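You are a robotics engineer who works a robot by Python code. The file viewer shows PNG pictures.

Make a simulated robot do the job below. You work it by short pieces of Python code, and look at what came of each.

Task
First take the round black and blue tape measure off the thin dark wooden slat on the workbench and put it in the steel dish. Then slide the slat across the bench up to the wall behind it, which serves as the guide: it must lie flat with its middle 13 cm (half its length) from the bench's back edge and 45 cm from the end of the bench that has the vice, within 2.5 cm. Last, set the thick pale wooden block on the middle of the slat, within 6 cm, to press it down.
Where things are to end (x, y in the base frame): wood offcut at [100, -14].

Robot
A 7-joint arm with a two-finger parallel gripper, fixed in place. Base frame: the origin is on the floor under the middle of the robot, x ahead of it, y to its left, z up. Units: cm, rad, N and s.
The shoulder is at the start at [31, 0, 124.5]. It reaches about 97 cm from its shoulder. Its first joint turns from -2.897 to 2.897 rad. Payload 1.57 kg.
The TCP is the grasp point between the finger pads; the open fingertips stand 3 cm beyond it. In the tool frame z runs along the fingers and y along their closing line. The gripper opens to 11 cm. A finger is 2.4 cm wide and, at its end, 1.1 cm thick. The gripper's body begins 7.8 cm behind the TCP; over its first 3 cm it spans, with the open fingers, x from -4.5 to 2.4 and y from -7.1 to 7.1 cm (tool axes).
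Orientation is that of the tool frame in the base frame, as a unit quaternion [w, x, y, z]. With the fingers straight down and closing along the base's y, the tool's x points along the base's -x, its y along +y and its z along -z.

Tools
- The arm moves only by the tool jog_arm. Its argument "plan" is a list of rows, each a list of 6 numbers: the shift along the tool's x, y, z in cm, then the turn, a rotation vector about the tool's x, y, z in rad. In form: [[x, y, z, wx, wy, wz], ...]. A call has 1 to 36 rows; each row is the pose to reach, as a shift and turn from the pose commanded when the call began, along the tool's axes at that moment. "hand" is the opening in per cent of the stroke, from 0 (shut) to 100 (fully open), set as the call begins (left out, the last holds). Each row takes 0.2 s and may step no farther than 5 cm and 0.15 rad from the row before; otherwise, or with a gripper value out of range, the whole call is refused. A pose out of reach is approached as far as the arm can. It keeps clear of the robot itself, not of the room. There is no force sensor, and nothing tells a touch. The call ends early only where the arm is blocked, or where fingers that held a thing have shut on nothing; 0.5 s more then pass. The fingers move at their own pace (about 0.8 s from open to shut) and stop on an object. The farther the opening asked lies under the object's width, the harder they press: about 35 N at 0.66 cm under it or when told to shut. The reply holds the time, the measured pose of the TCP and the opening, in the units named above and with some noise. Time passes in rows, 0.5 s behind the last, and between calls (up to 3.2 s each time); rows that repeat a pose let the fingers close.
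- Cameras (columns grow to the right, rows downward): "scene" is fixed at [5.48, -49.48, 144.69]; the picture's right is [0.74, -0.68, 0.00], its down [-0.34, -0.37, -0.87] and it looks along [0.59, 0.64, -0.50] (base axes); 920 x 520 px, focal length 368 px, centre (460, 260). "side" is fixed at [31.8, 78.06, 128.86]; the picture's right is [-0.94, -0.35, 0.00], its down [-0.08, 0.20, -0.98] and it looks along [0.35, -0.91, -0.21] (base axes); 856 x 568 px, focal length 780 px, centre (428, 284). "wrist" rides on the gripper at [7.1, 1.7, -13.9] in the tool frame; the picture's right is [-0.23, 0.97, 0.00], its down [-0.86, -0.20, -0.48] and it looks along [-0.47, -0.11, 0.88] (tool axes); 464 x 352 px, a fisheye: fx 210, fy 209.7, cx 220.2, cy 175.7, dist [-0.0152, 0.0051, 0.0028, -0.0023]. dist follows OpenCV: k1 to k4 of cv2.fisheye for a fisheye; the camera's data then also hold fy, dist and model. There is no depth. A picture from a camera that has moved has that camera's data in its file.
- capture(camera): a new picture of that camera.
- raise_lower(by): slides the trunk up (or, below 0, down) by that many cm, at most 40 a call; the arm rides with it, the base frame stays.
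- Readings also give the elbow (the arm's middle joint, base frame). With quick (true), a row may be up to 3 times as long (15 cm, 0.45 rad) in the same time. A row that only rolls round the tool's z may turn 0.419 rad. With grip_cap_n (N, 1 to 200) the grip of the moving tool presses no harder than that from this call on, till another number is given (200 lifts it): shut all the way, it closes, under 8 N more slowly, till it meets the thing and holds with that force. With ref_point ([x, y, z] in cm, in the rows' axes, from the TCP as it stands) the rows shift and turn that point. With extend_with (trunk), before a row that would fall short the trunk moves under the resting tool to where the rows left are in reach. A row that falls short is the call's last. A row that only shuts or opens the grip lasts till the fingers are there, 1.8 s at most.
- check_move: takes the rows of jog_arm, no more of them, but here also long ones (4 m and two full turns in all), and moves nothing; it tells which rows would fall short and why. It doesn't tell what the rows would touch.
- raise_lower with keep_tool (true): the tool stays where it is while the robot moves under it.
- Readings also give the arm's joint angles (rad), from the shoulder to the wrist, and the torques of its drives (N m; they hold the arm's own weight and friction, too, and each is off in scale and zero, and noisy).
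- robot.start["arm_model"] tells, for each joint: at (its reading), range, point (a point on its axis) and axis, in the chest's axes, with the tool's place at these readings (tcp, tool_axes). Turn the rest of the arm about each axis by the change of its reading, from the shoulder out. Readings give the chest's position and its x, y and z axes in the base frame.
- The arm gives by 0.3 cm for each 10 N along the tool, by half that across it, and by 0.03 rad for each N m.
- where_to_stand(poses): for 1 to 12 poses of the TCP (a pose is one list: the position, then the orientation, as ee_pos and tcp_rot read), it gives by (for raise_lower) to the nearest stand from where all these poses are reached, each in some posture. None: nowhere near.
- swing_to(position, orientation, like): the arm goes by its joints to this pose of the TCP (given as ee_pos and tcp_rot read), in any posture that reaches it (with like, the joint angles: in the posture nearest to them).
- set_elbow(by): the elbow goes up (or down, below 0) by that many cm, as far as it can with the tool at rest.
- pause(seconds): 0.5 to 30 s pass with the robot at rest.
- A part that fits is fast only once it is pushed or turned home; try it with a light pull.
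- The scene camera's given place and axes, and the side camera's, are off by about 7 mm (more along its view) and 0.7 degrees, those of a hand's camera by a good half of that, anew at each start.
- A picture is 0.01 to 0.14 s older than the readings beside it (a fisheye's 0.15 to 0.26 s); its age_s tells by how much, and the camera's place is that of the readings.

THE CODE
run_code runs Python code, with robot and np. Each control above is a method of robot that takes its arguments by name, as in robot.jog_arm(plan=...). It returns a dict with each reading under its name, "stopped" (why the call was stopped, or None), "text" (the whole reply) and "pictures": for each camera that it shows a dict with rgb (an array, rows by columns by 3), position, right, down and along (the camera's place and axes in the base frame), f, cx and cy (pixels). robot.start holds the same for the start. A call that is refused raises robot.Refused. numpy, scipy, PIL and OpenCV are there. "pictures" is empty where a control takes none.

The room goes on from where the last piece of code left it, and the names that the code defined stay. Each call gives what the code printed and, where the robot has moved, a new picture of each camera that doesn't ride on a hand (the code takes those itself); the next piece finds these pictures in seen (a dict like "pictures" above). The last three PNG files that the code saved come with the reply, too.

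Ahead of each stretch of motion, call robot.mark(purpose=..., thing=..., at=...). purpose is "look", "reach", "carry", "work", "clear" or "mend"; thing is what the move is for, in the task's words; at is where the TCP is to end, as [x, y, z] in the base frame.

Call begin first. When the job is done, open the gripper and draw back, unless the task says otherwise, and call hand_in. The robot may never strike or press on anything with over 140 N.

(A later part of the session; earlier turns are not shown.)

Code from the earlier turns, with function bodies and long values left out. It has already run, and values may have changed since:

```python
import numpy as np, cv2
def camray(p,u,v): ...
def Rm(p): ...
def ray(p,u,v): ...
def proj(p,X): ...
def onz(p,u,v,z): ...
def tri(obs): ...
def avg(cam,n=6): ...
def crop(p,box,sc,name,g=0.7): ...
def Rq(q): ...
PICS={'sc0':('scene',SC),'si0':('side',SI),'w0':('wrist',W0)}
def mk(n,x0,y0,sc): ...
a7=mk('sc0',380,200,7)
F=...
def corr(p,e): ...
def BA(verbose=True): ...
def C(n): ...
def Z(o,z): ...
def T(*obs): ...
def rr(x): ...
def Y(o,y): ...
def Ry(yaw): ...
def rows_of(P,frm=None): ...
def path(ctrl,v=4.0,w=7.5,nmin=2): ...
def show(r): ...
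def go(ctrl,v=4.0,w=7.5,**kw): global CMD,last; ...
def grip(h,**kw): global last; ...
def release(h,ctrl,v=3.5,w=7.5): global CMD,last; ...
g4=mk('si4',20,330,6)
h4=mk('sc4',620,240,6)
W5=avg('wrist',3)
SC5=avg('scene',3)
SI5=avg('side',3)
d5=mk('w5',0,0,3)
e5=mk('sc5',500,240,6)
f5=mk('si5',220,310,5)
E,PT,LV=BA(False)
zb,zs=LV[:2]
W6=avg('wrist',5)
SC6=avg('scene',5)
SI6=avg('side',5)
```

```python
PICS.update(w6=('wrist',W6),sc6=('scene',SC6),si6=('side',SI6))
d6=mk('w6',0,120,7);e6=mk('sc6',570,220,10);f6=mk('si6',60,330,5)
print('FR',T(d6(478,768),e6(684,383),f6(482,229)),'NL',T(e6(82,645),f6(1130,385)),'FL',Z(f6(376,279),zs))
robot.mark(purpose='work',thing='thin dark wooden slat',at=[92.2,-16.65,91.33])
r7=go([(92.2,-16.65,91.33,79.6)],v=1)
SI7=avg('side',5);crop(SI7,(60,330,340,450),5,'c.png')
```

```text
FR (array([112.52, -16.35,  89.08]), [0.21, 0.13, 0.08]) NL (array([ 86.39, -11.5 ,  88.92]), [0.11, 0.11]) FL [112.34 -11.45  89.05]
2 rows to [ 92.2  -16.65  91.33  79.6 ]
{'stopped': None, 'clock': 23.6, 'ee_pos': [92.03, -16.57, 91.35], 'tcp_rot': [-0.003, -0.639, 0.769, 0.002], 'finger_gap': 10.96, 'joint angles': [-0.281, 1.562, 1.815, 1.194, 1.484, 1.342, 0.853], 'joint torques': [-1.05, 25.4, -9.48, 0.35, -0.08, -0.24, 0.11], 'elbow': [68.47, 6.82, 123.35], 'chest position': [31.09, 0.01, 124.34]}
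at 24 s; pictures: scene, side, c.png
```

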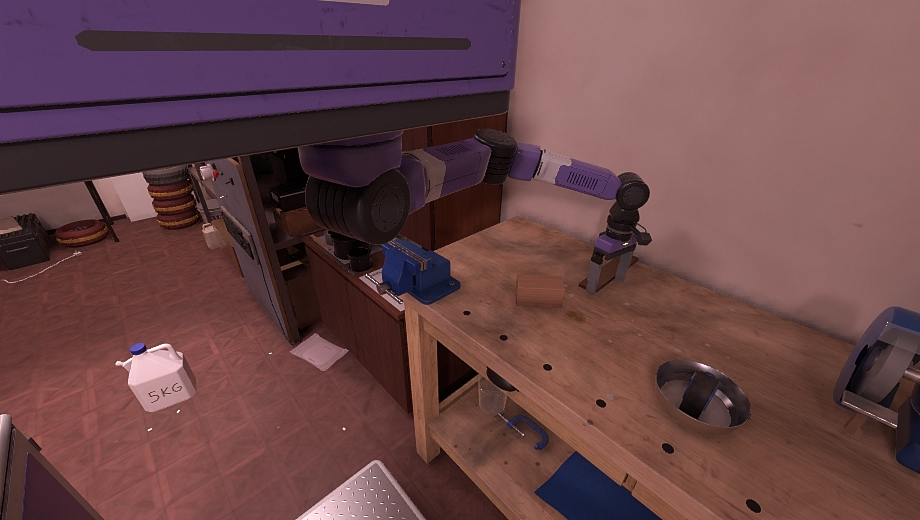

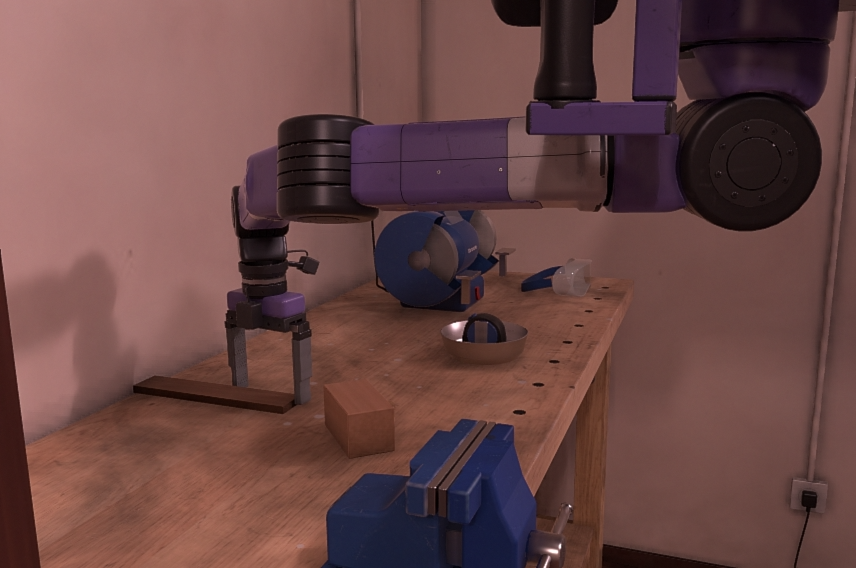

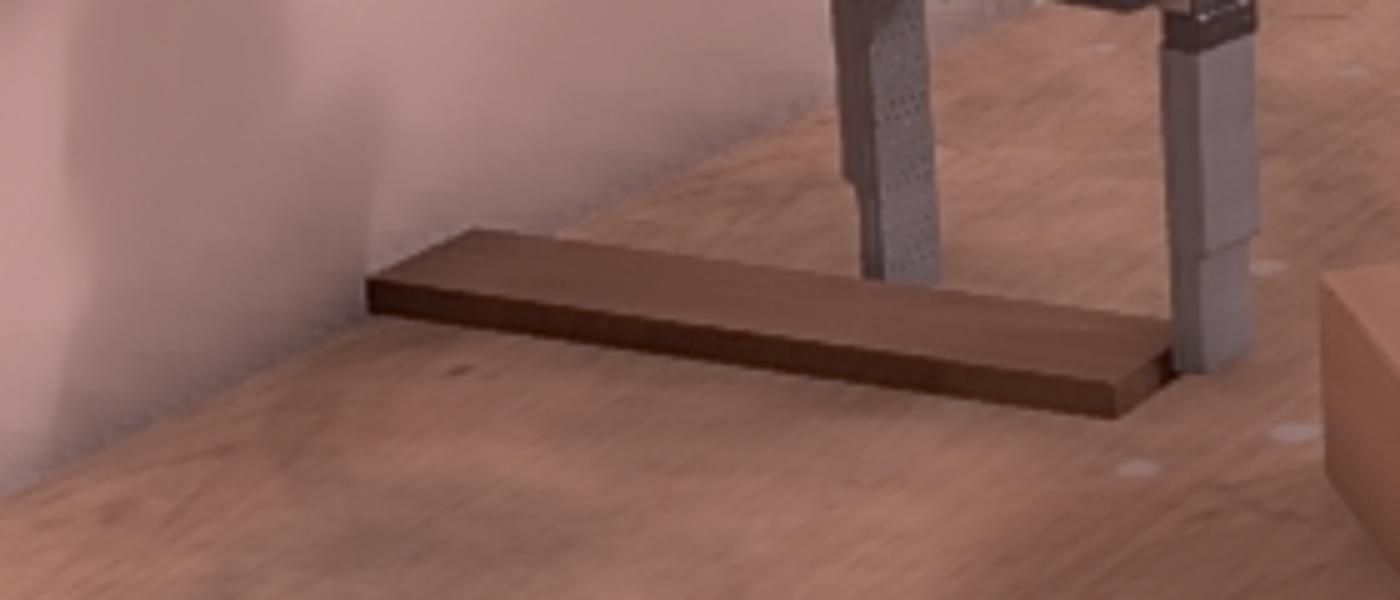

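```python
K=np.array([PT[k] for k in ['k1','k2','k3','k4']]);kc=K.mean(0);ax=(K[2]-K[1]+K[3]-K[0])/2;ky=180+np.degrees(np.arctan2(ax[1],ax[0]));print(kc,ky)
print('camera reach',63.68-Y(('si1',537,208),-23)[0],63.68-Y(('si1',537,208),-25)[0])
ctrl=[(91.3,-17.2,92.2,79.6),(90,-16.5,101,88),(kc[0],kc[1],101,ky),(kc[0],kc[1],96.5,ky),(kc[0],kc[1],92.2,ky)]
P=path(ctrl,3.3,8);print(P)
print(robot.check_move(plan=rows_of(list(P)+[(kc[0],kc[1],97,ky),(99.8,-13.9,97,180),(99.8,-13.9,93.3,180),(99.8,-13.9,102,180),(85,-18,110,180)]))['text'])
robot.mark(purpose='reach',thing='thick pale wooden block',at=[float(kc[0]),float(kc[1]),92.2])
r8=go(ctrl,3.3,8)
W8=avg('wrist',3);crop(W8,(0,0,464,352),3,'a.png')
```

```text
[73.55 -7.55 93.64] 132.75499623409866
camera reach 9.403775617604609 8.956977659090676
[[ 91.6  -16.93  92.38  80.12]
 [ 90.95 -16.96  94.81  82.13]
 [ 90.27 -16.65  97.84  85.51]
 [ 88.21 -15.52  99.85  92.24]
 [ 85.58 -14.09 100.7   99.86]
 [ 82.84 -12.6  100.98 107.47]
 [ 80.08 -11.1  100.97 114.99]
 [ 77.32  -9.6  100.77 122.48]
 [ 74.63  -8.14 100.09 129.79]
 [ 73.55  -7.55  97.54 132.75]
 [ 73.55  -7.55  94.71 132.75]
 [ 73.55  -7.55  92.93 132.75]
 [ 73.55  -7.55  92.2  132.75]]
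every row is in reach
13 rows to [ 73.55  -7.55  92.2  132.75]
{'stopped': None, 'clock': 27.7, 'ee_pos': [73.41, -7.48, 92.43], 'tcp_rot': [0.001, 0.916, -0.401, -0.001], 'finger_gap': 10.96, 'joint angles': [-0.787, 1.388, 1.665, 2.059, 1.775, 1.573, -0.456], 'joint torques': [-1.03, 18.02, -10.47, 2.63, -0.11, -0.12, 0.1], 'elbow': [59.8, 24.15, 117.5], 'chest position': [30.98, 0.06, 124.59]}
at 28 s; pictures: scene, side, a.png
```

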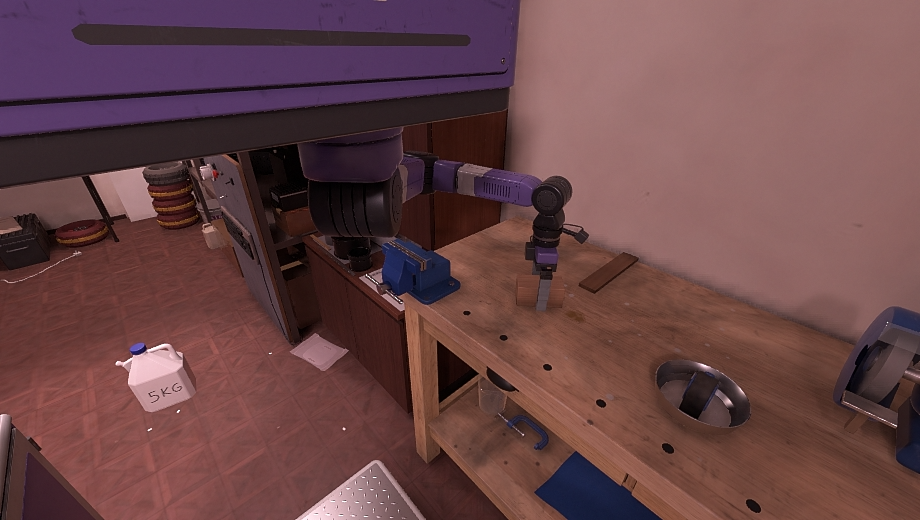

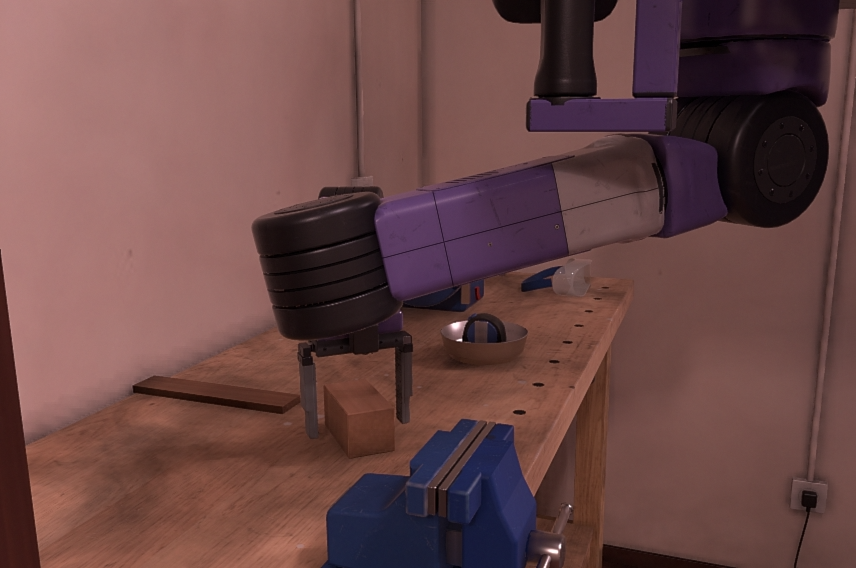

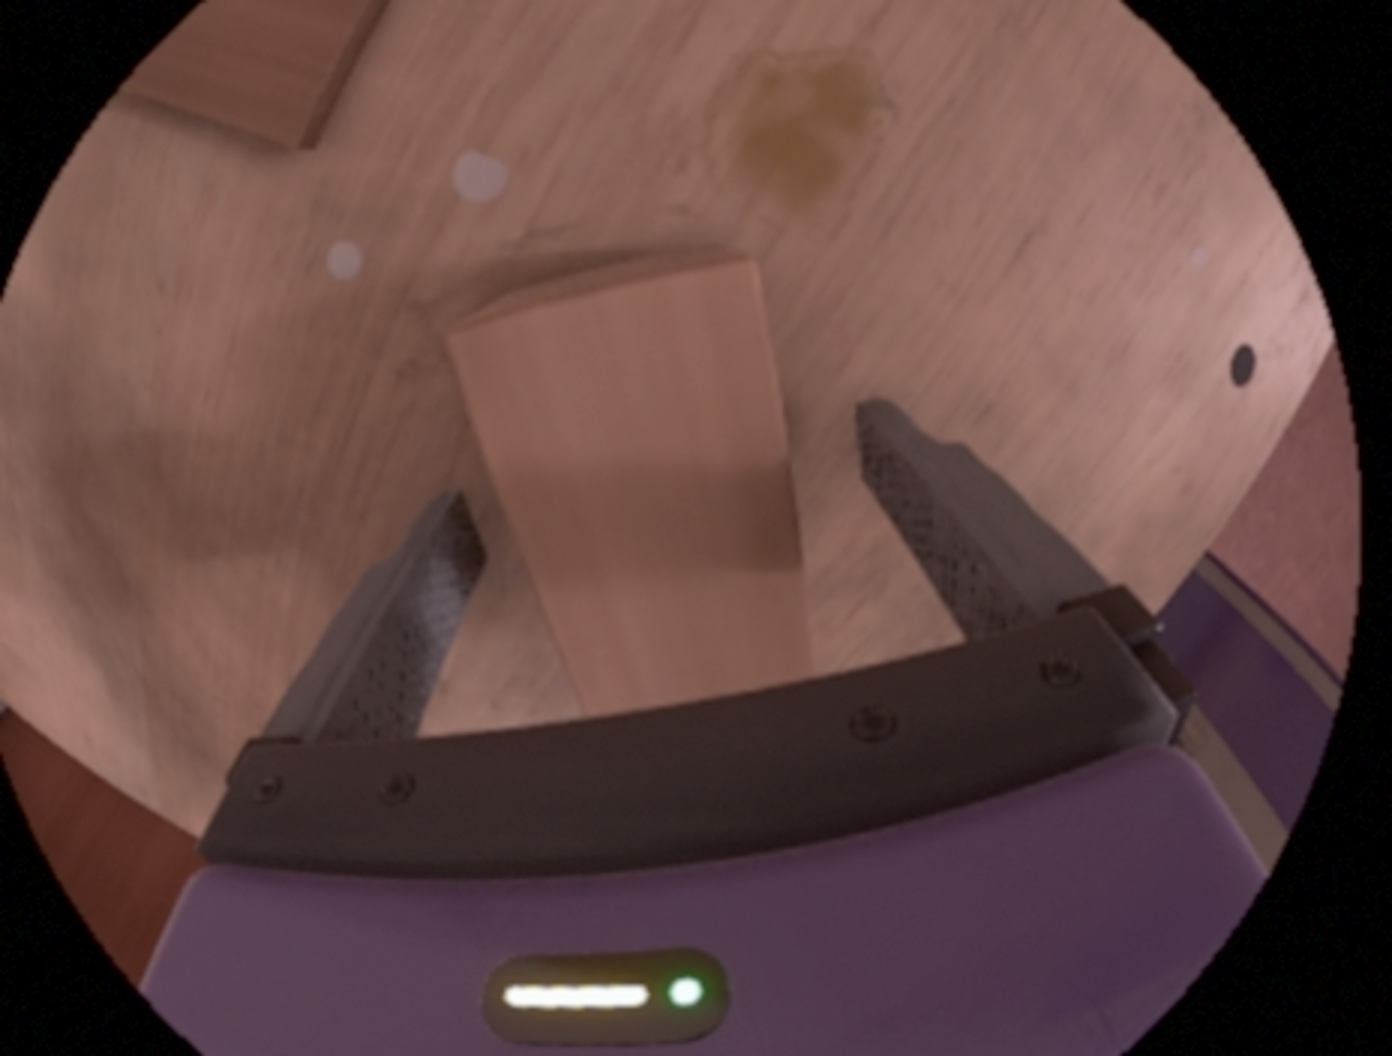

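```python
PICS['w8']=('wrist',W8);d8=mk('w8',0,0,3)
print('slat near-left',Z(d8(300,148),zs),'block',Z(d8(755,260),LV[2]),Z(d8(446,334),LV[2]))
r9=grip(0,grip_cap_n=25)
assert 5<r9['finger_gap']<6.2
robot.mark(purpose='carry',thing='thick pale wooden block',at=[99.7,-13.9,93.25])
r10=go([(kc[0],kc[1],98,ky),(87,-10.8,98,157),(99.7,-13.9,98,180),(99.7,-13.9,95.5,180),(99.7,-13.9,93.25,180)],2.8,7)
W10=avg('wrist',4);SC10=avg('scene',4);SI10=avg('side',4)
crop(W10,(0,0,464,352),3,'a.png');crop(SC10,(560,200,690,310),9,'b.png');crop(SI10,(90,280,340,440),6,'c.png')
```

```text
slat near-left [ 86.97 -11.45  89.05] block [ 75.25 -13.86  93.64] [79.62 -9.91 93.64]
{'stopped': None, 'clock': 30.1, 'ee_pos': [73.43, -7.49, 92.46], 'tcp_rot': [0.0, 0.916, -0.4, 0.0], 'finger_gap': 5.97, 'joint angles': [-0.785, 1.389, 1.665, 2.058, 1.775, 1.574, -0.457], 'joint torques': [-1.21, 18.81, -10.17, 1.84, 0.03, 0.01, 0.14], 'elbow': [60.26, 24.0, 117.56], 'chest position': [30.98, 0.06, 124.59]}
15 rows to [ 99.7  -13.9   93.25 180.  ]
{'stopped': None, 'clock': 33.4, 'ee_pos': [99.52, -13.98, 93.54], 'tcp_rot': [0.0, 1.0, 0.0, 0.002], 'finger_gap': 5.97, 'joint angles': [-0.134, 1.456, 1.525, 0.712, 1.681, 1.513, -0.576], 'joint torques': [-0.28, 25.0, -6.22, 1.39, -0.26, -0.57, 0.22], 'elbow': [69.21, 1.39, 120.87], 'chest position': [31.04, -0.06, 124.45]}
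at 33 s; pictures: scene, side, a.png, b.png, c.png
```

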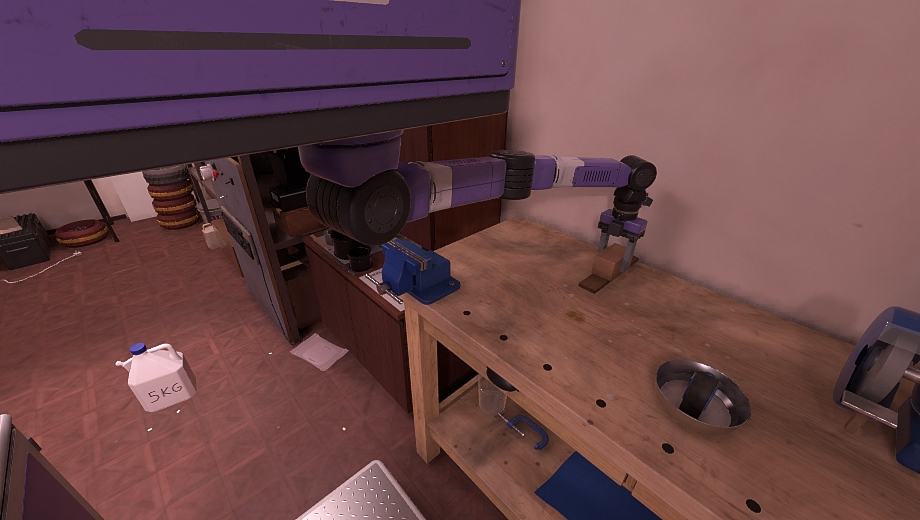

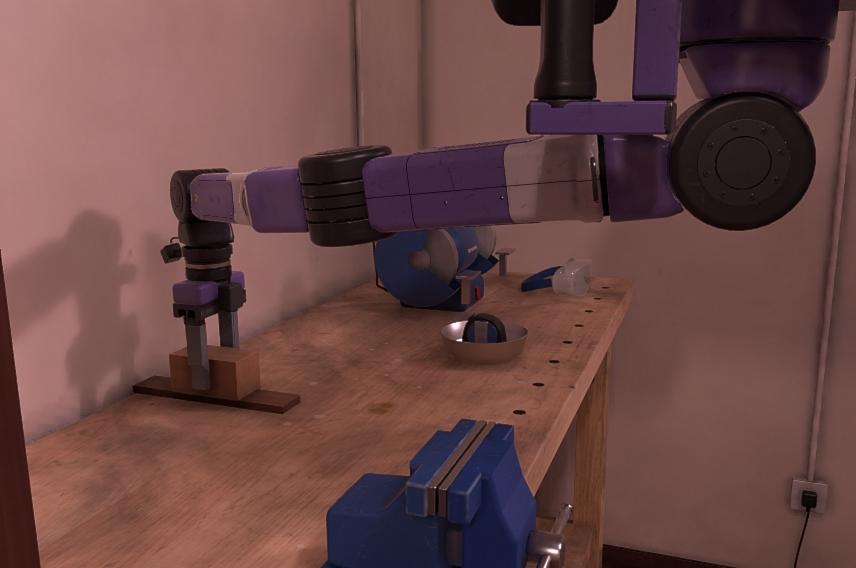

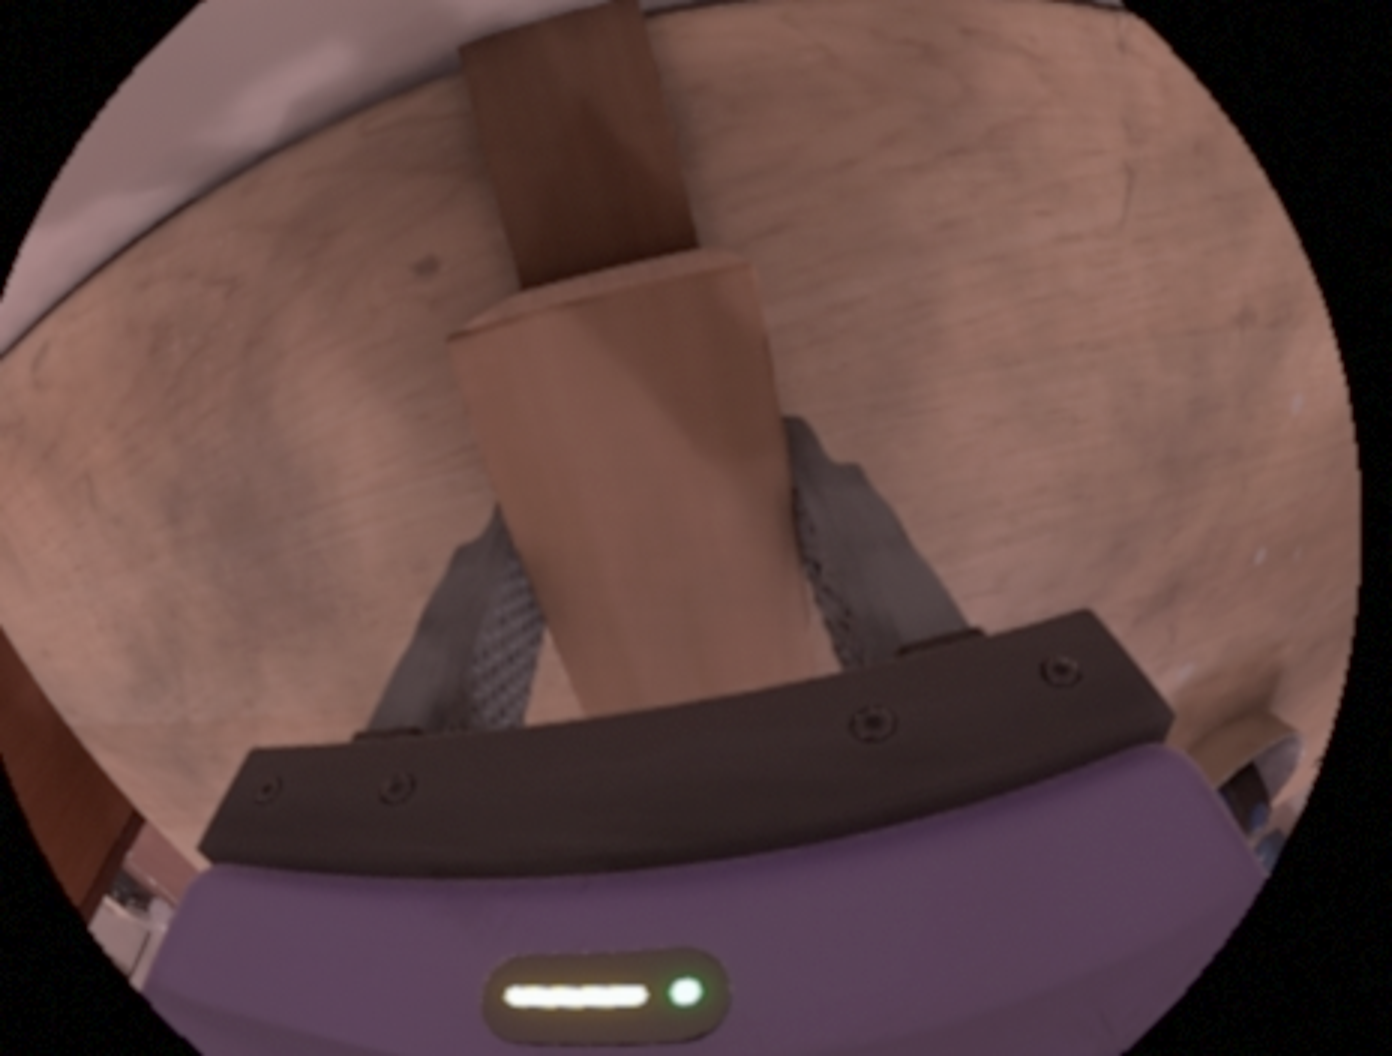

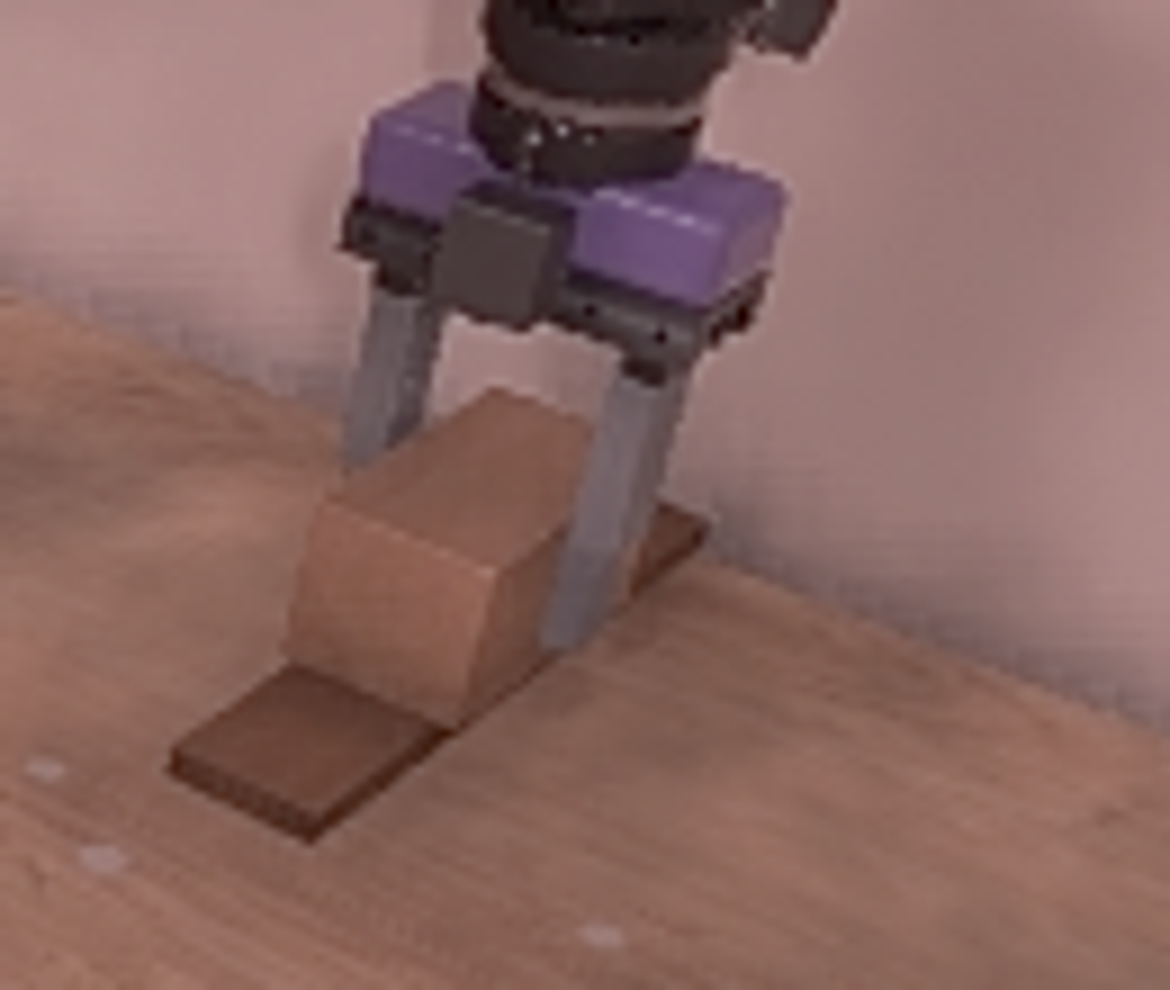

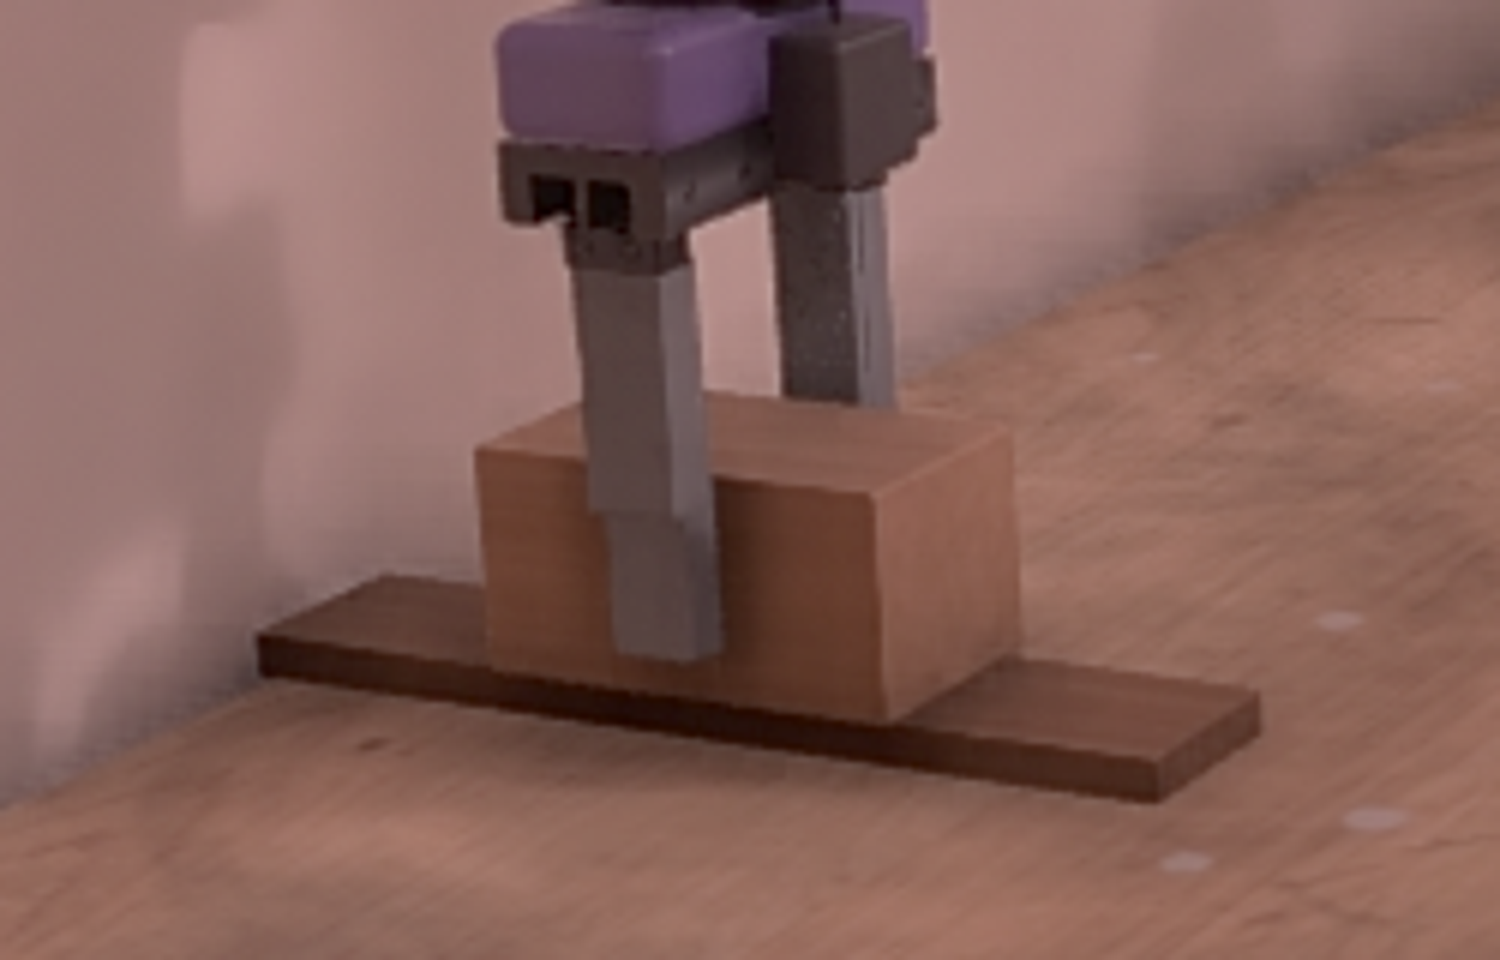

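```python
robot.mark(purpose='clear',thing='thick pale wooden block',at=[89,-16,109])
r11=release(100,[(99.5,-13.9,104,180),(89,-16,109,180)])
SC11=avg('scene',5);SI11=avg('side',5)
PICS.update(sc11=('scene',SC11),si11=('side',SI11))
e11=mk('sc11',560,200,9);f11=mk('si11',90,280,6)
FR=T(e11(712,523),f11(384,574))[0];NL=T(e11(168,751),f11(1159,763))[0]
print('slat corners',FR,NL,'middle',(FR+NL)/2,'bench end',Z(a7(840,160),zb))
print('block top middle',(Z(f11(476,448),94.75)+Z(f11(1012,424),94.75))/2)
crop(SC11,(560,200,690,310),9,'b.png');crop(SI11,(90,280,340,440),6,'c.png')
```

```text
{'stopped': None, 'clock': 36.7, 'ee_pos': [88.91, -16.07, 109.21], 'tcp_rot': [-0.001, 1.0, 0.001, 0.002], 'finger_gap': 11.0, 'joint angles': [-0.367, 1.628, 1.395, 1.37, 1.55, 1.754, -1.009], 'joint torques': [-0.82, 23.71, -10.52, 0.41, -0.2, 0.0, 0.18], 'elbow': [67.91, 10.08, 127.52], 'chest position': [31.05, 0.03, 124.33]}
slat corners [112.96 -16.43  88.91] [ 86.8  -11.36  88.95] middle [ 99.88 -13.9   88.93] bench end [101.86  30.67  87.92]
block top middle [ 99.7  -14.14  94.75]
at 37 s; pictures: scene, side, b.png, c.png
```

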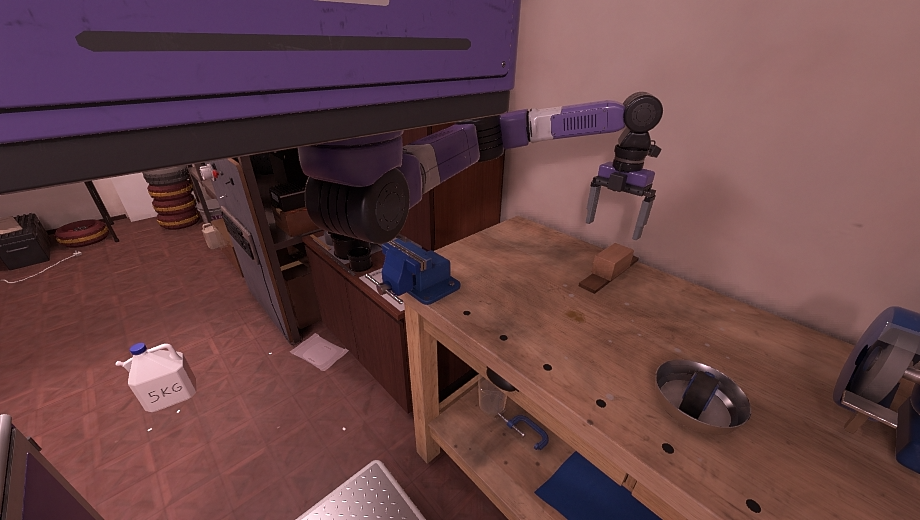

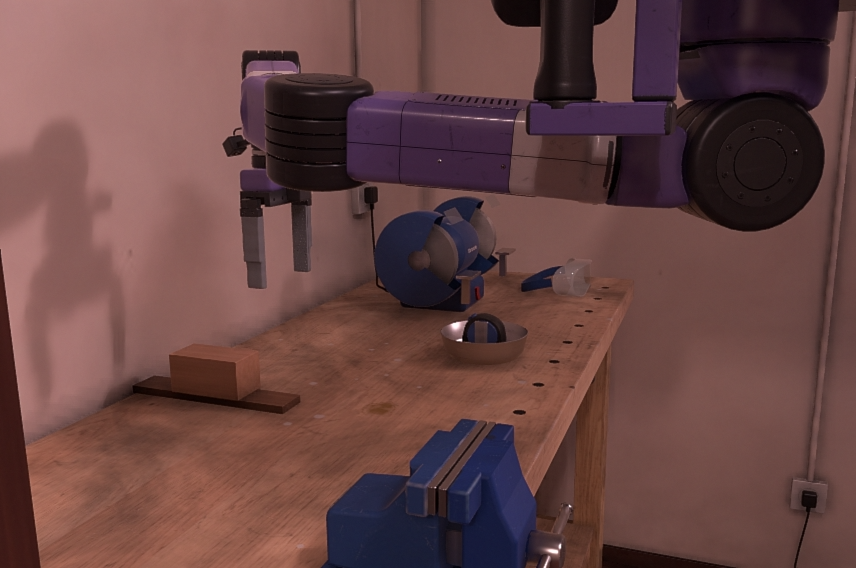

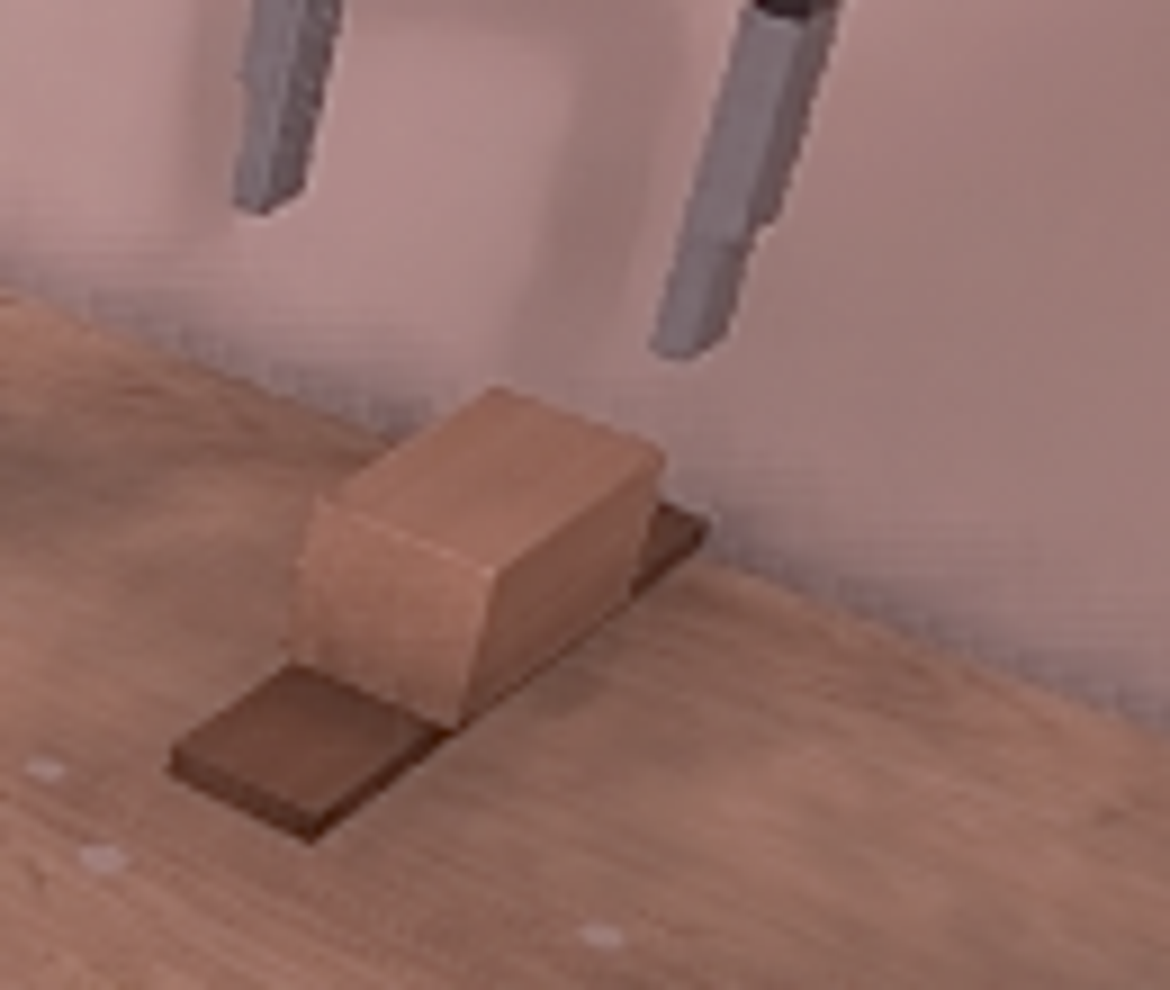

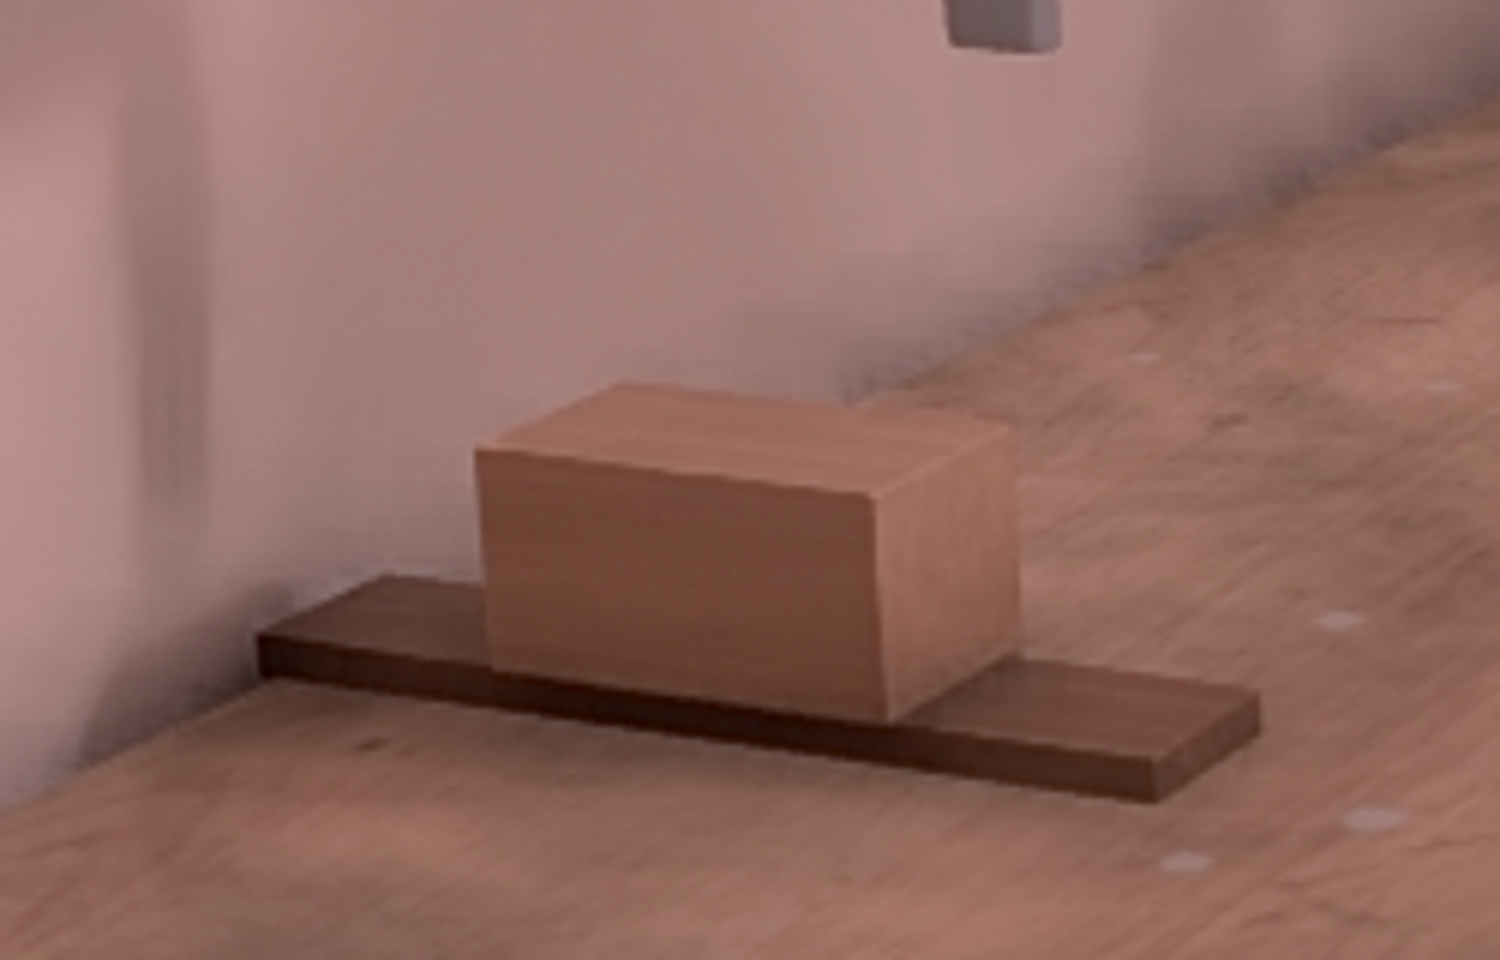

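Request:
hand_in()

```text
Handed in.
```

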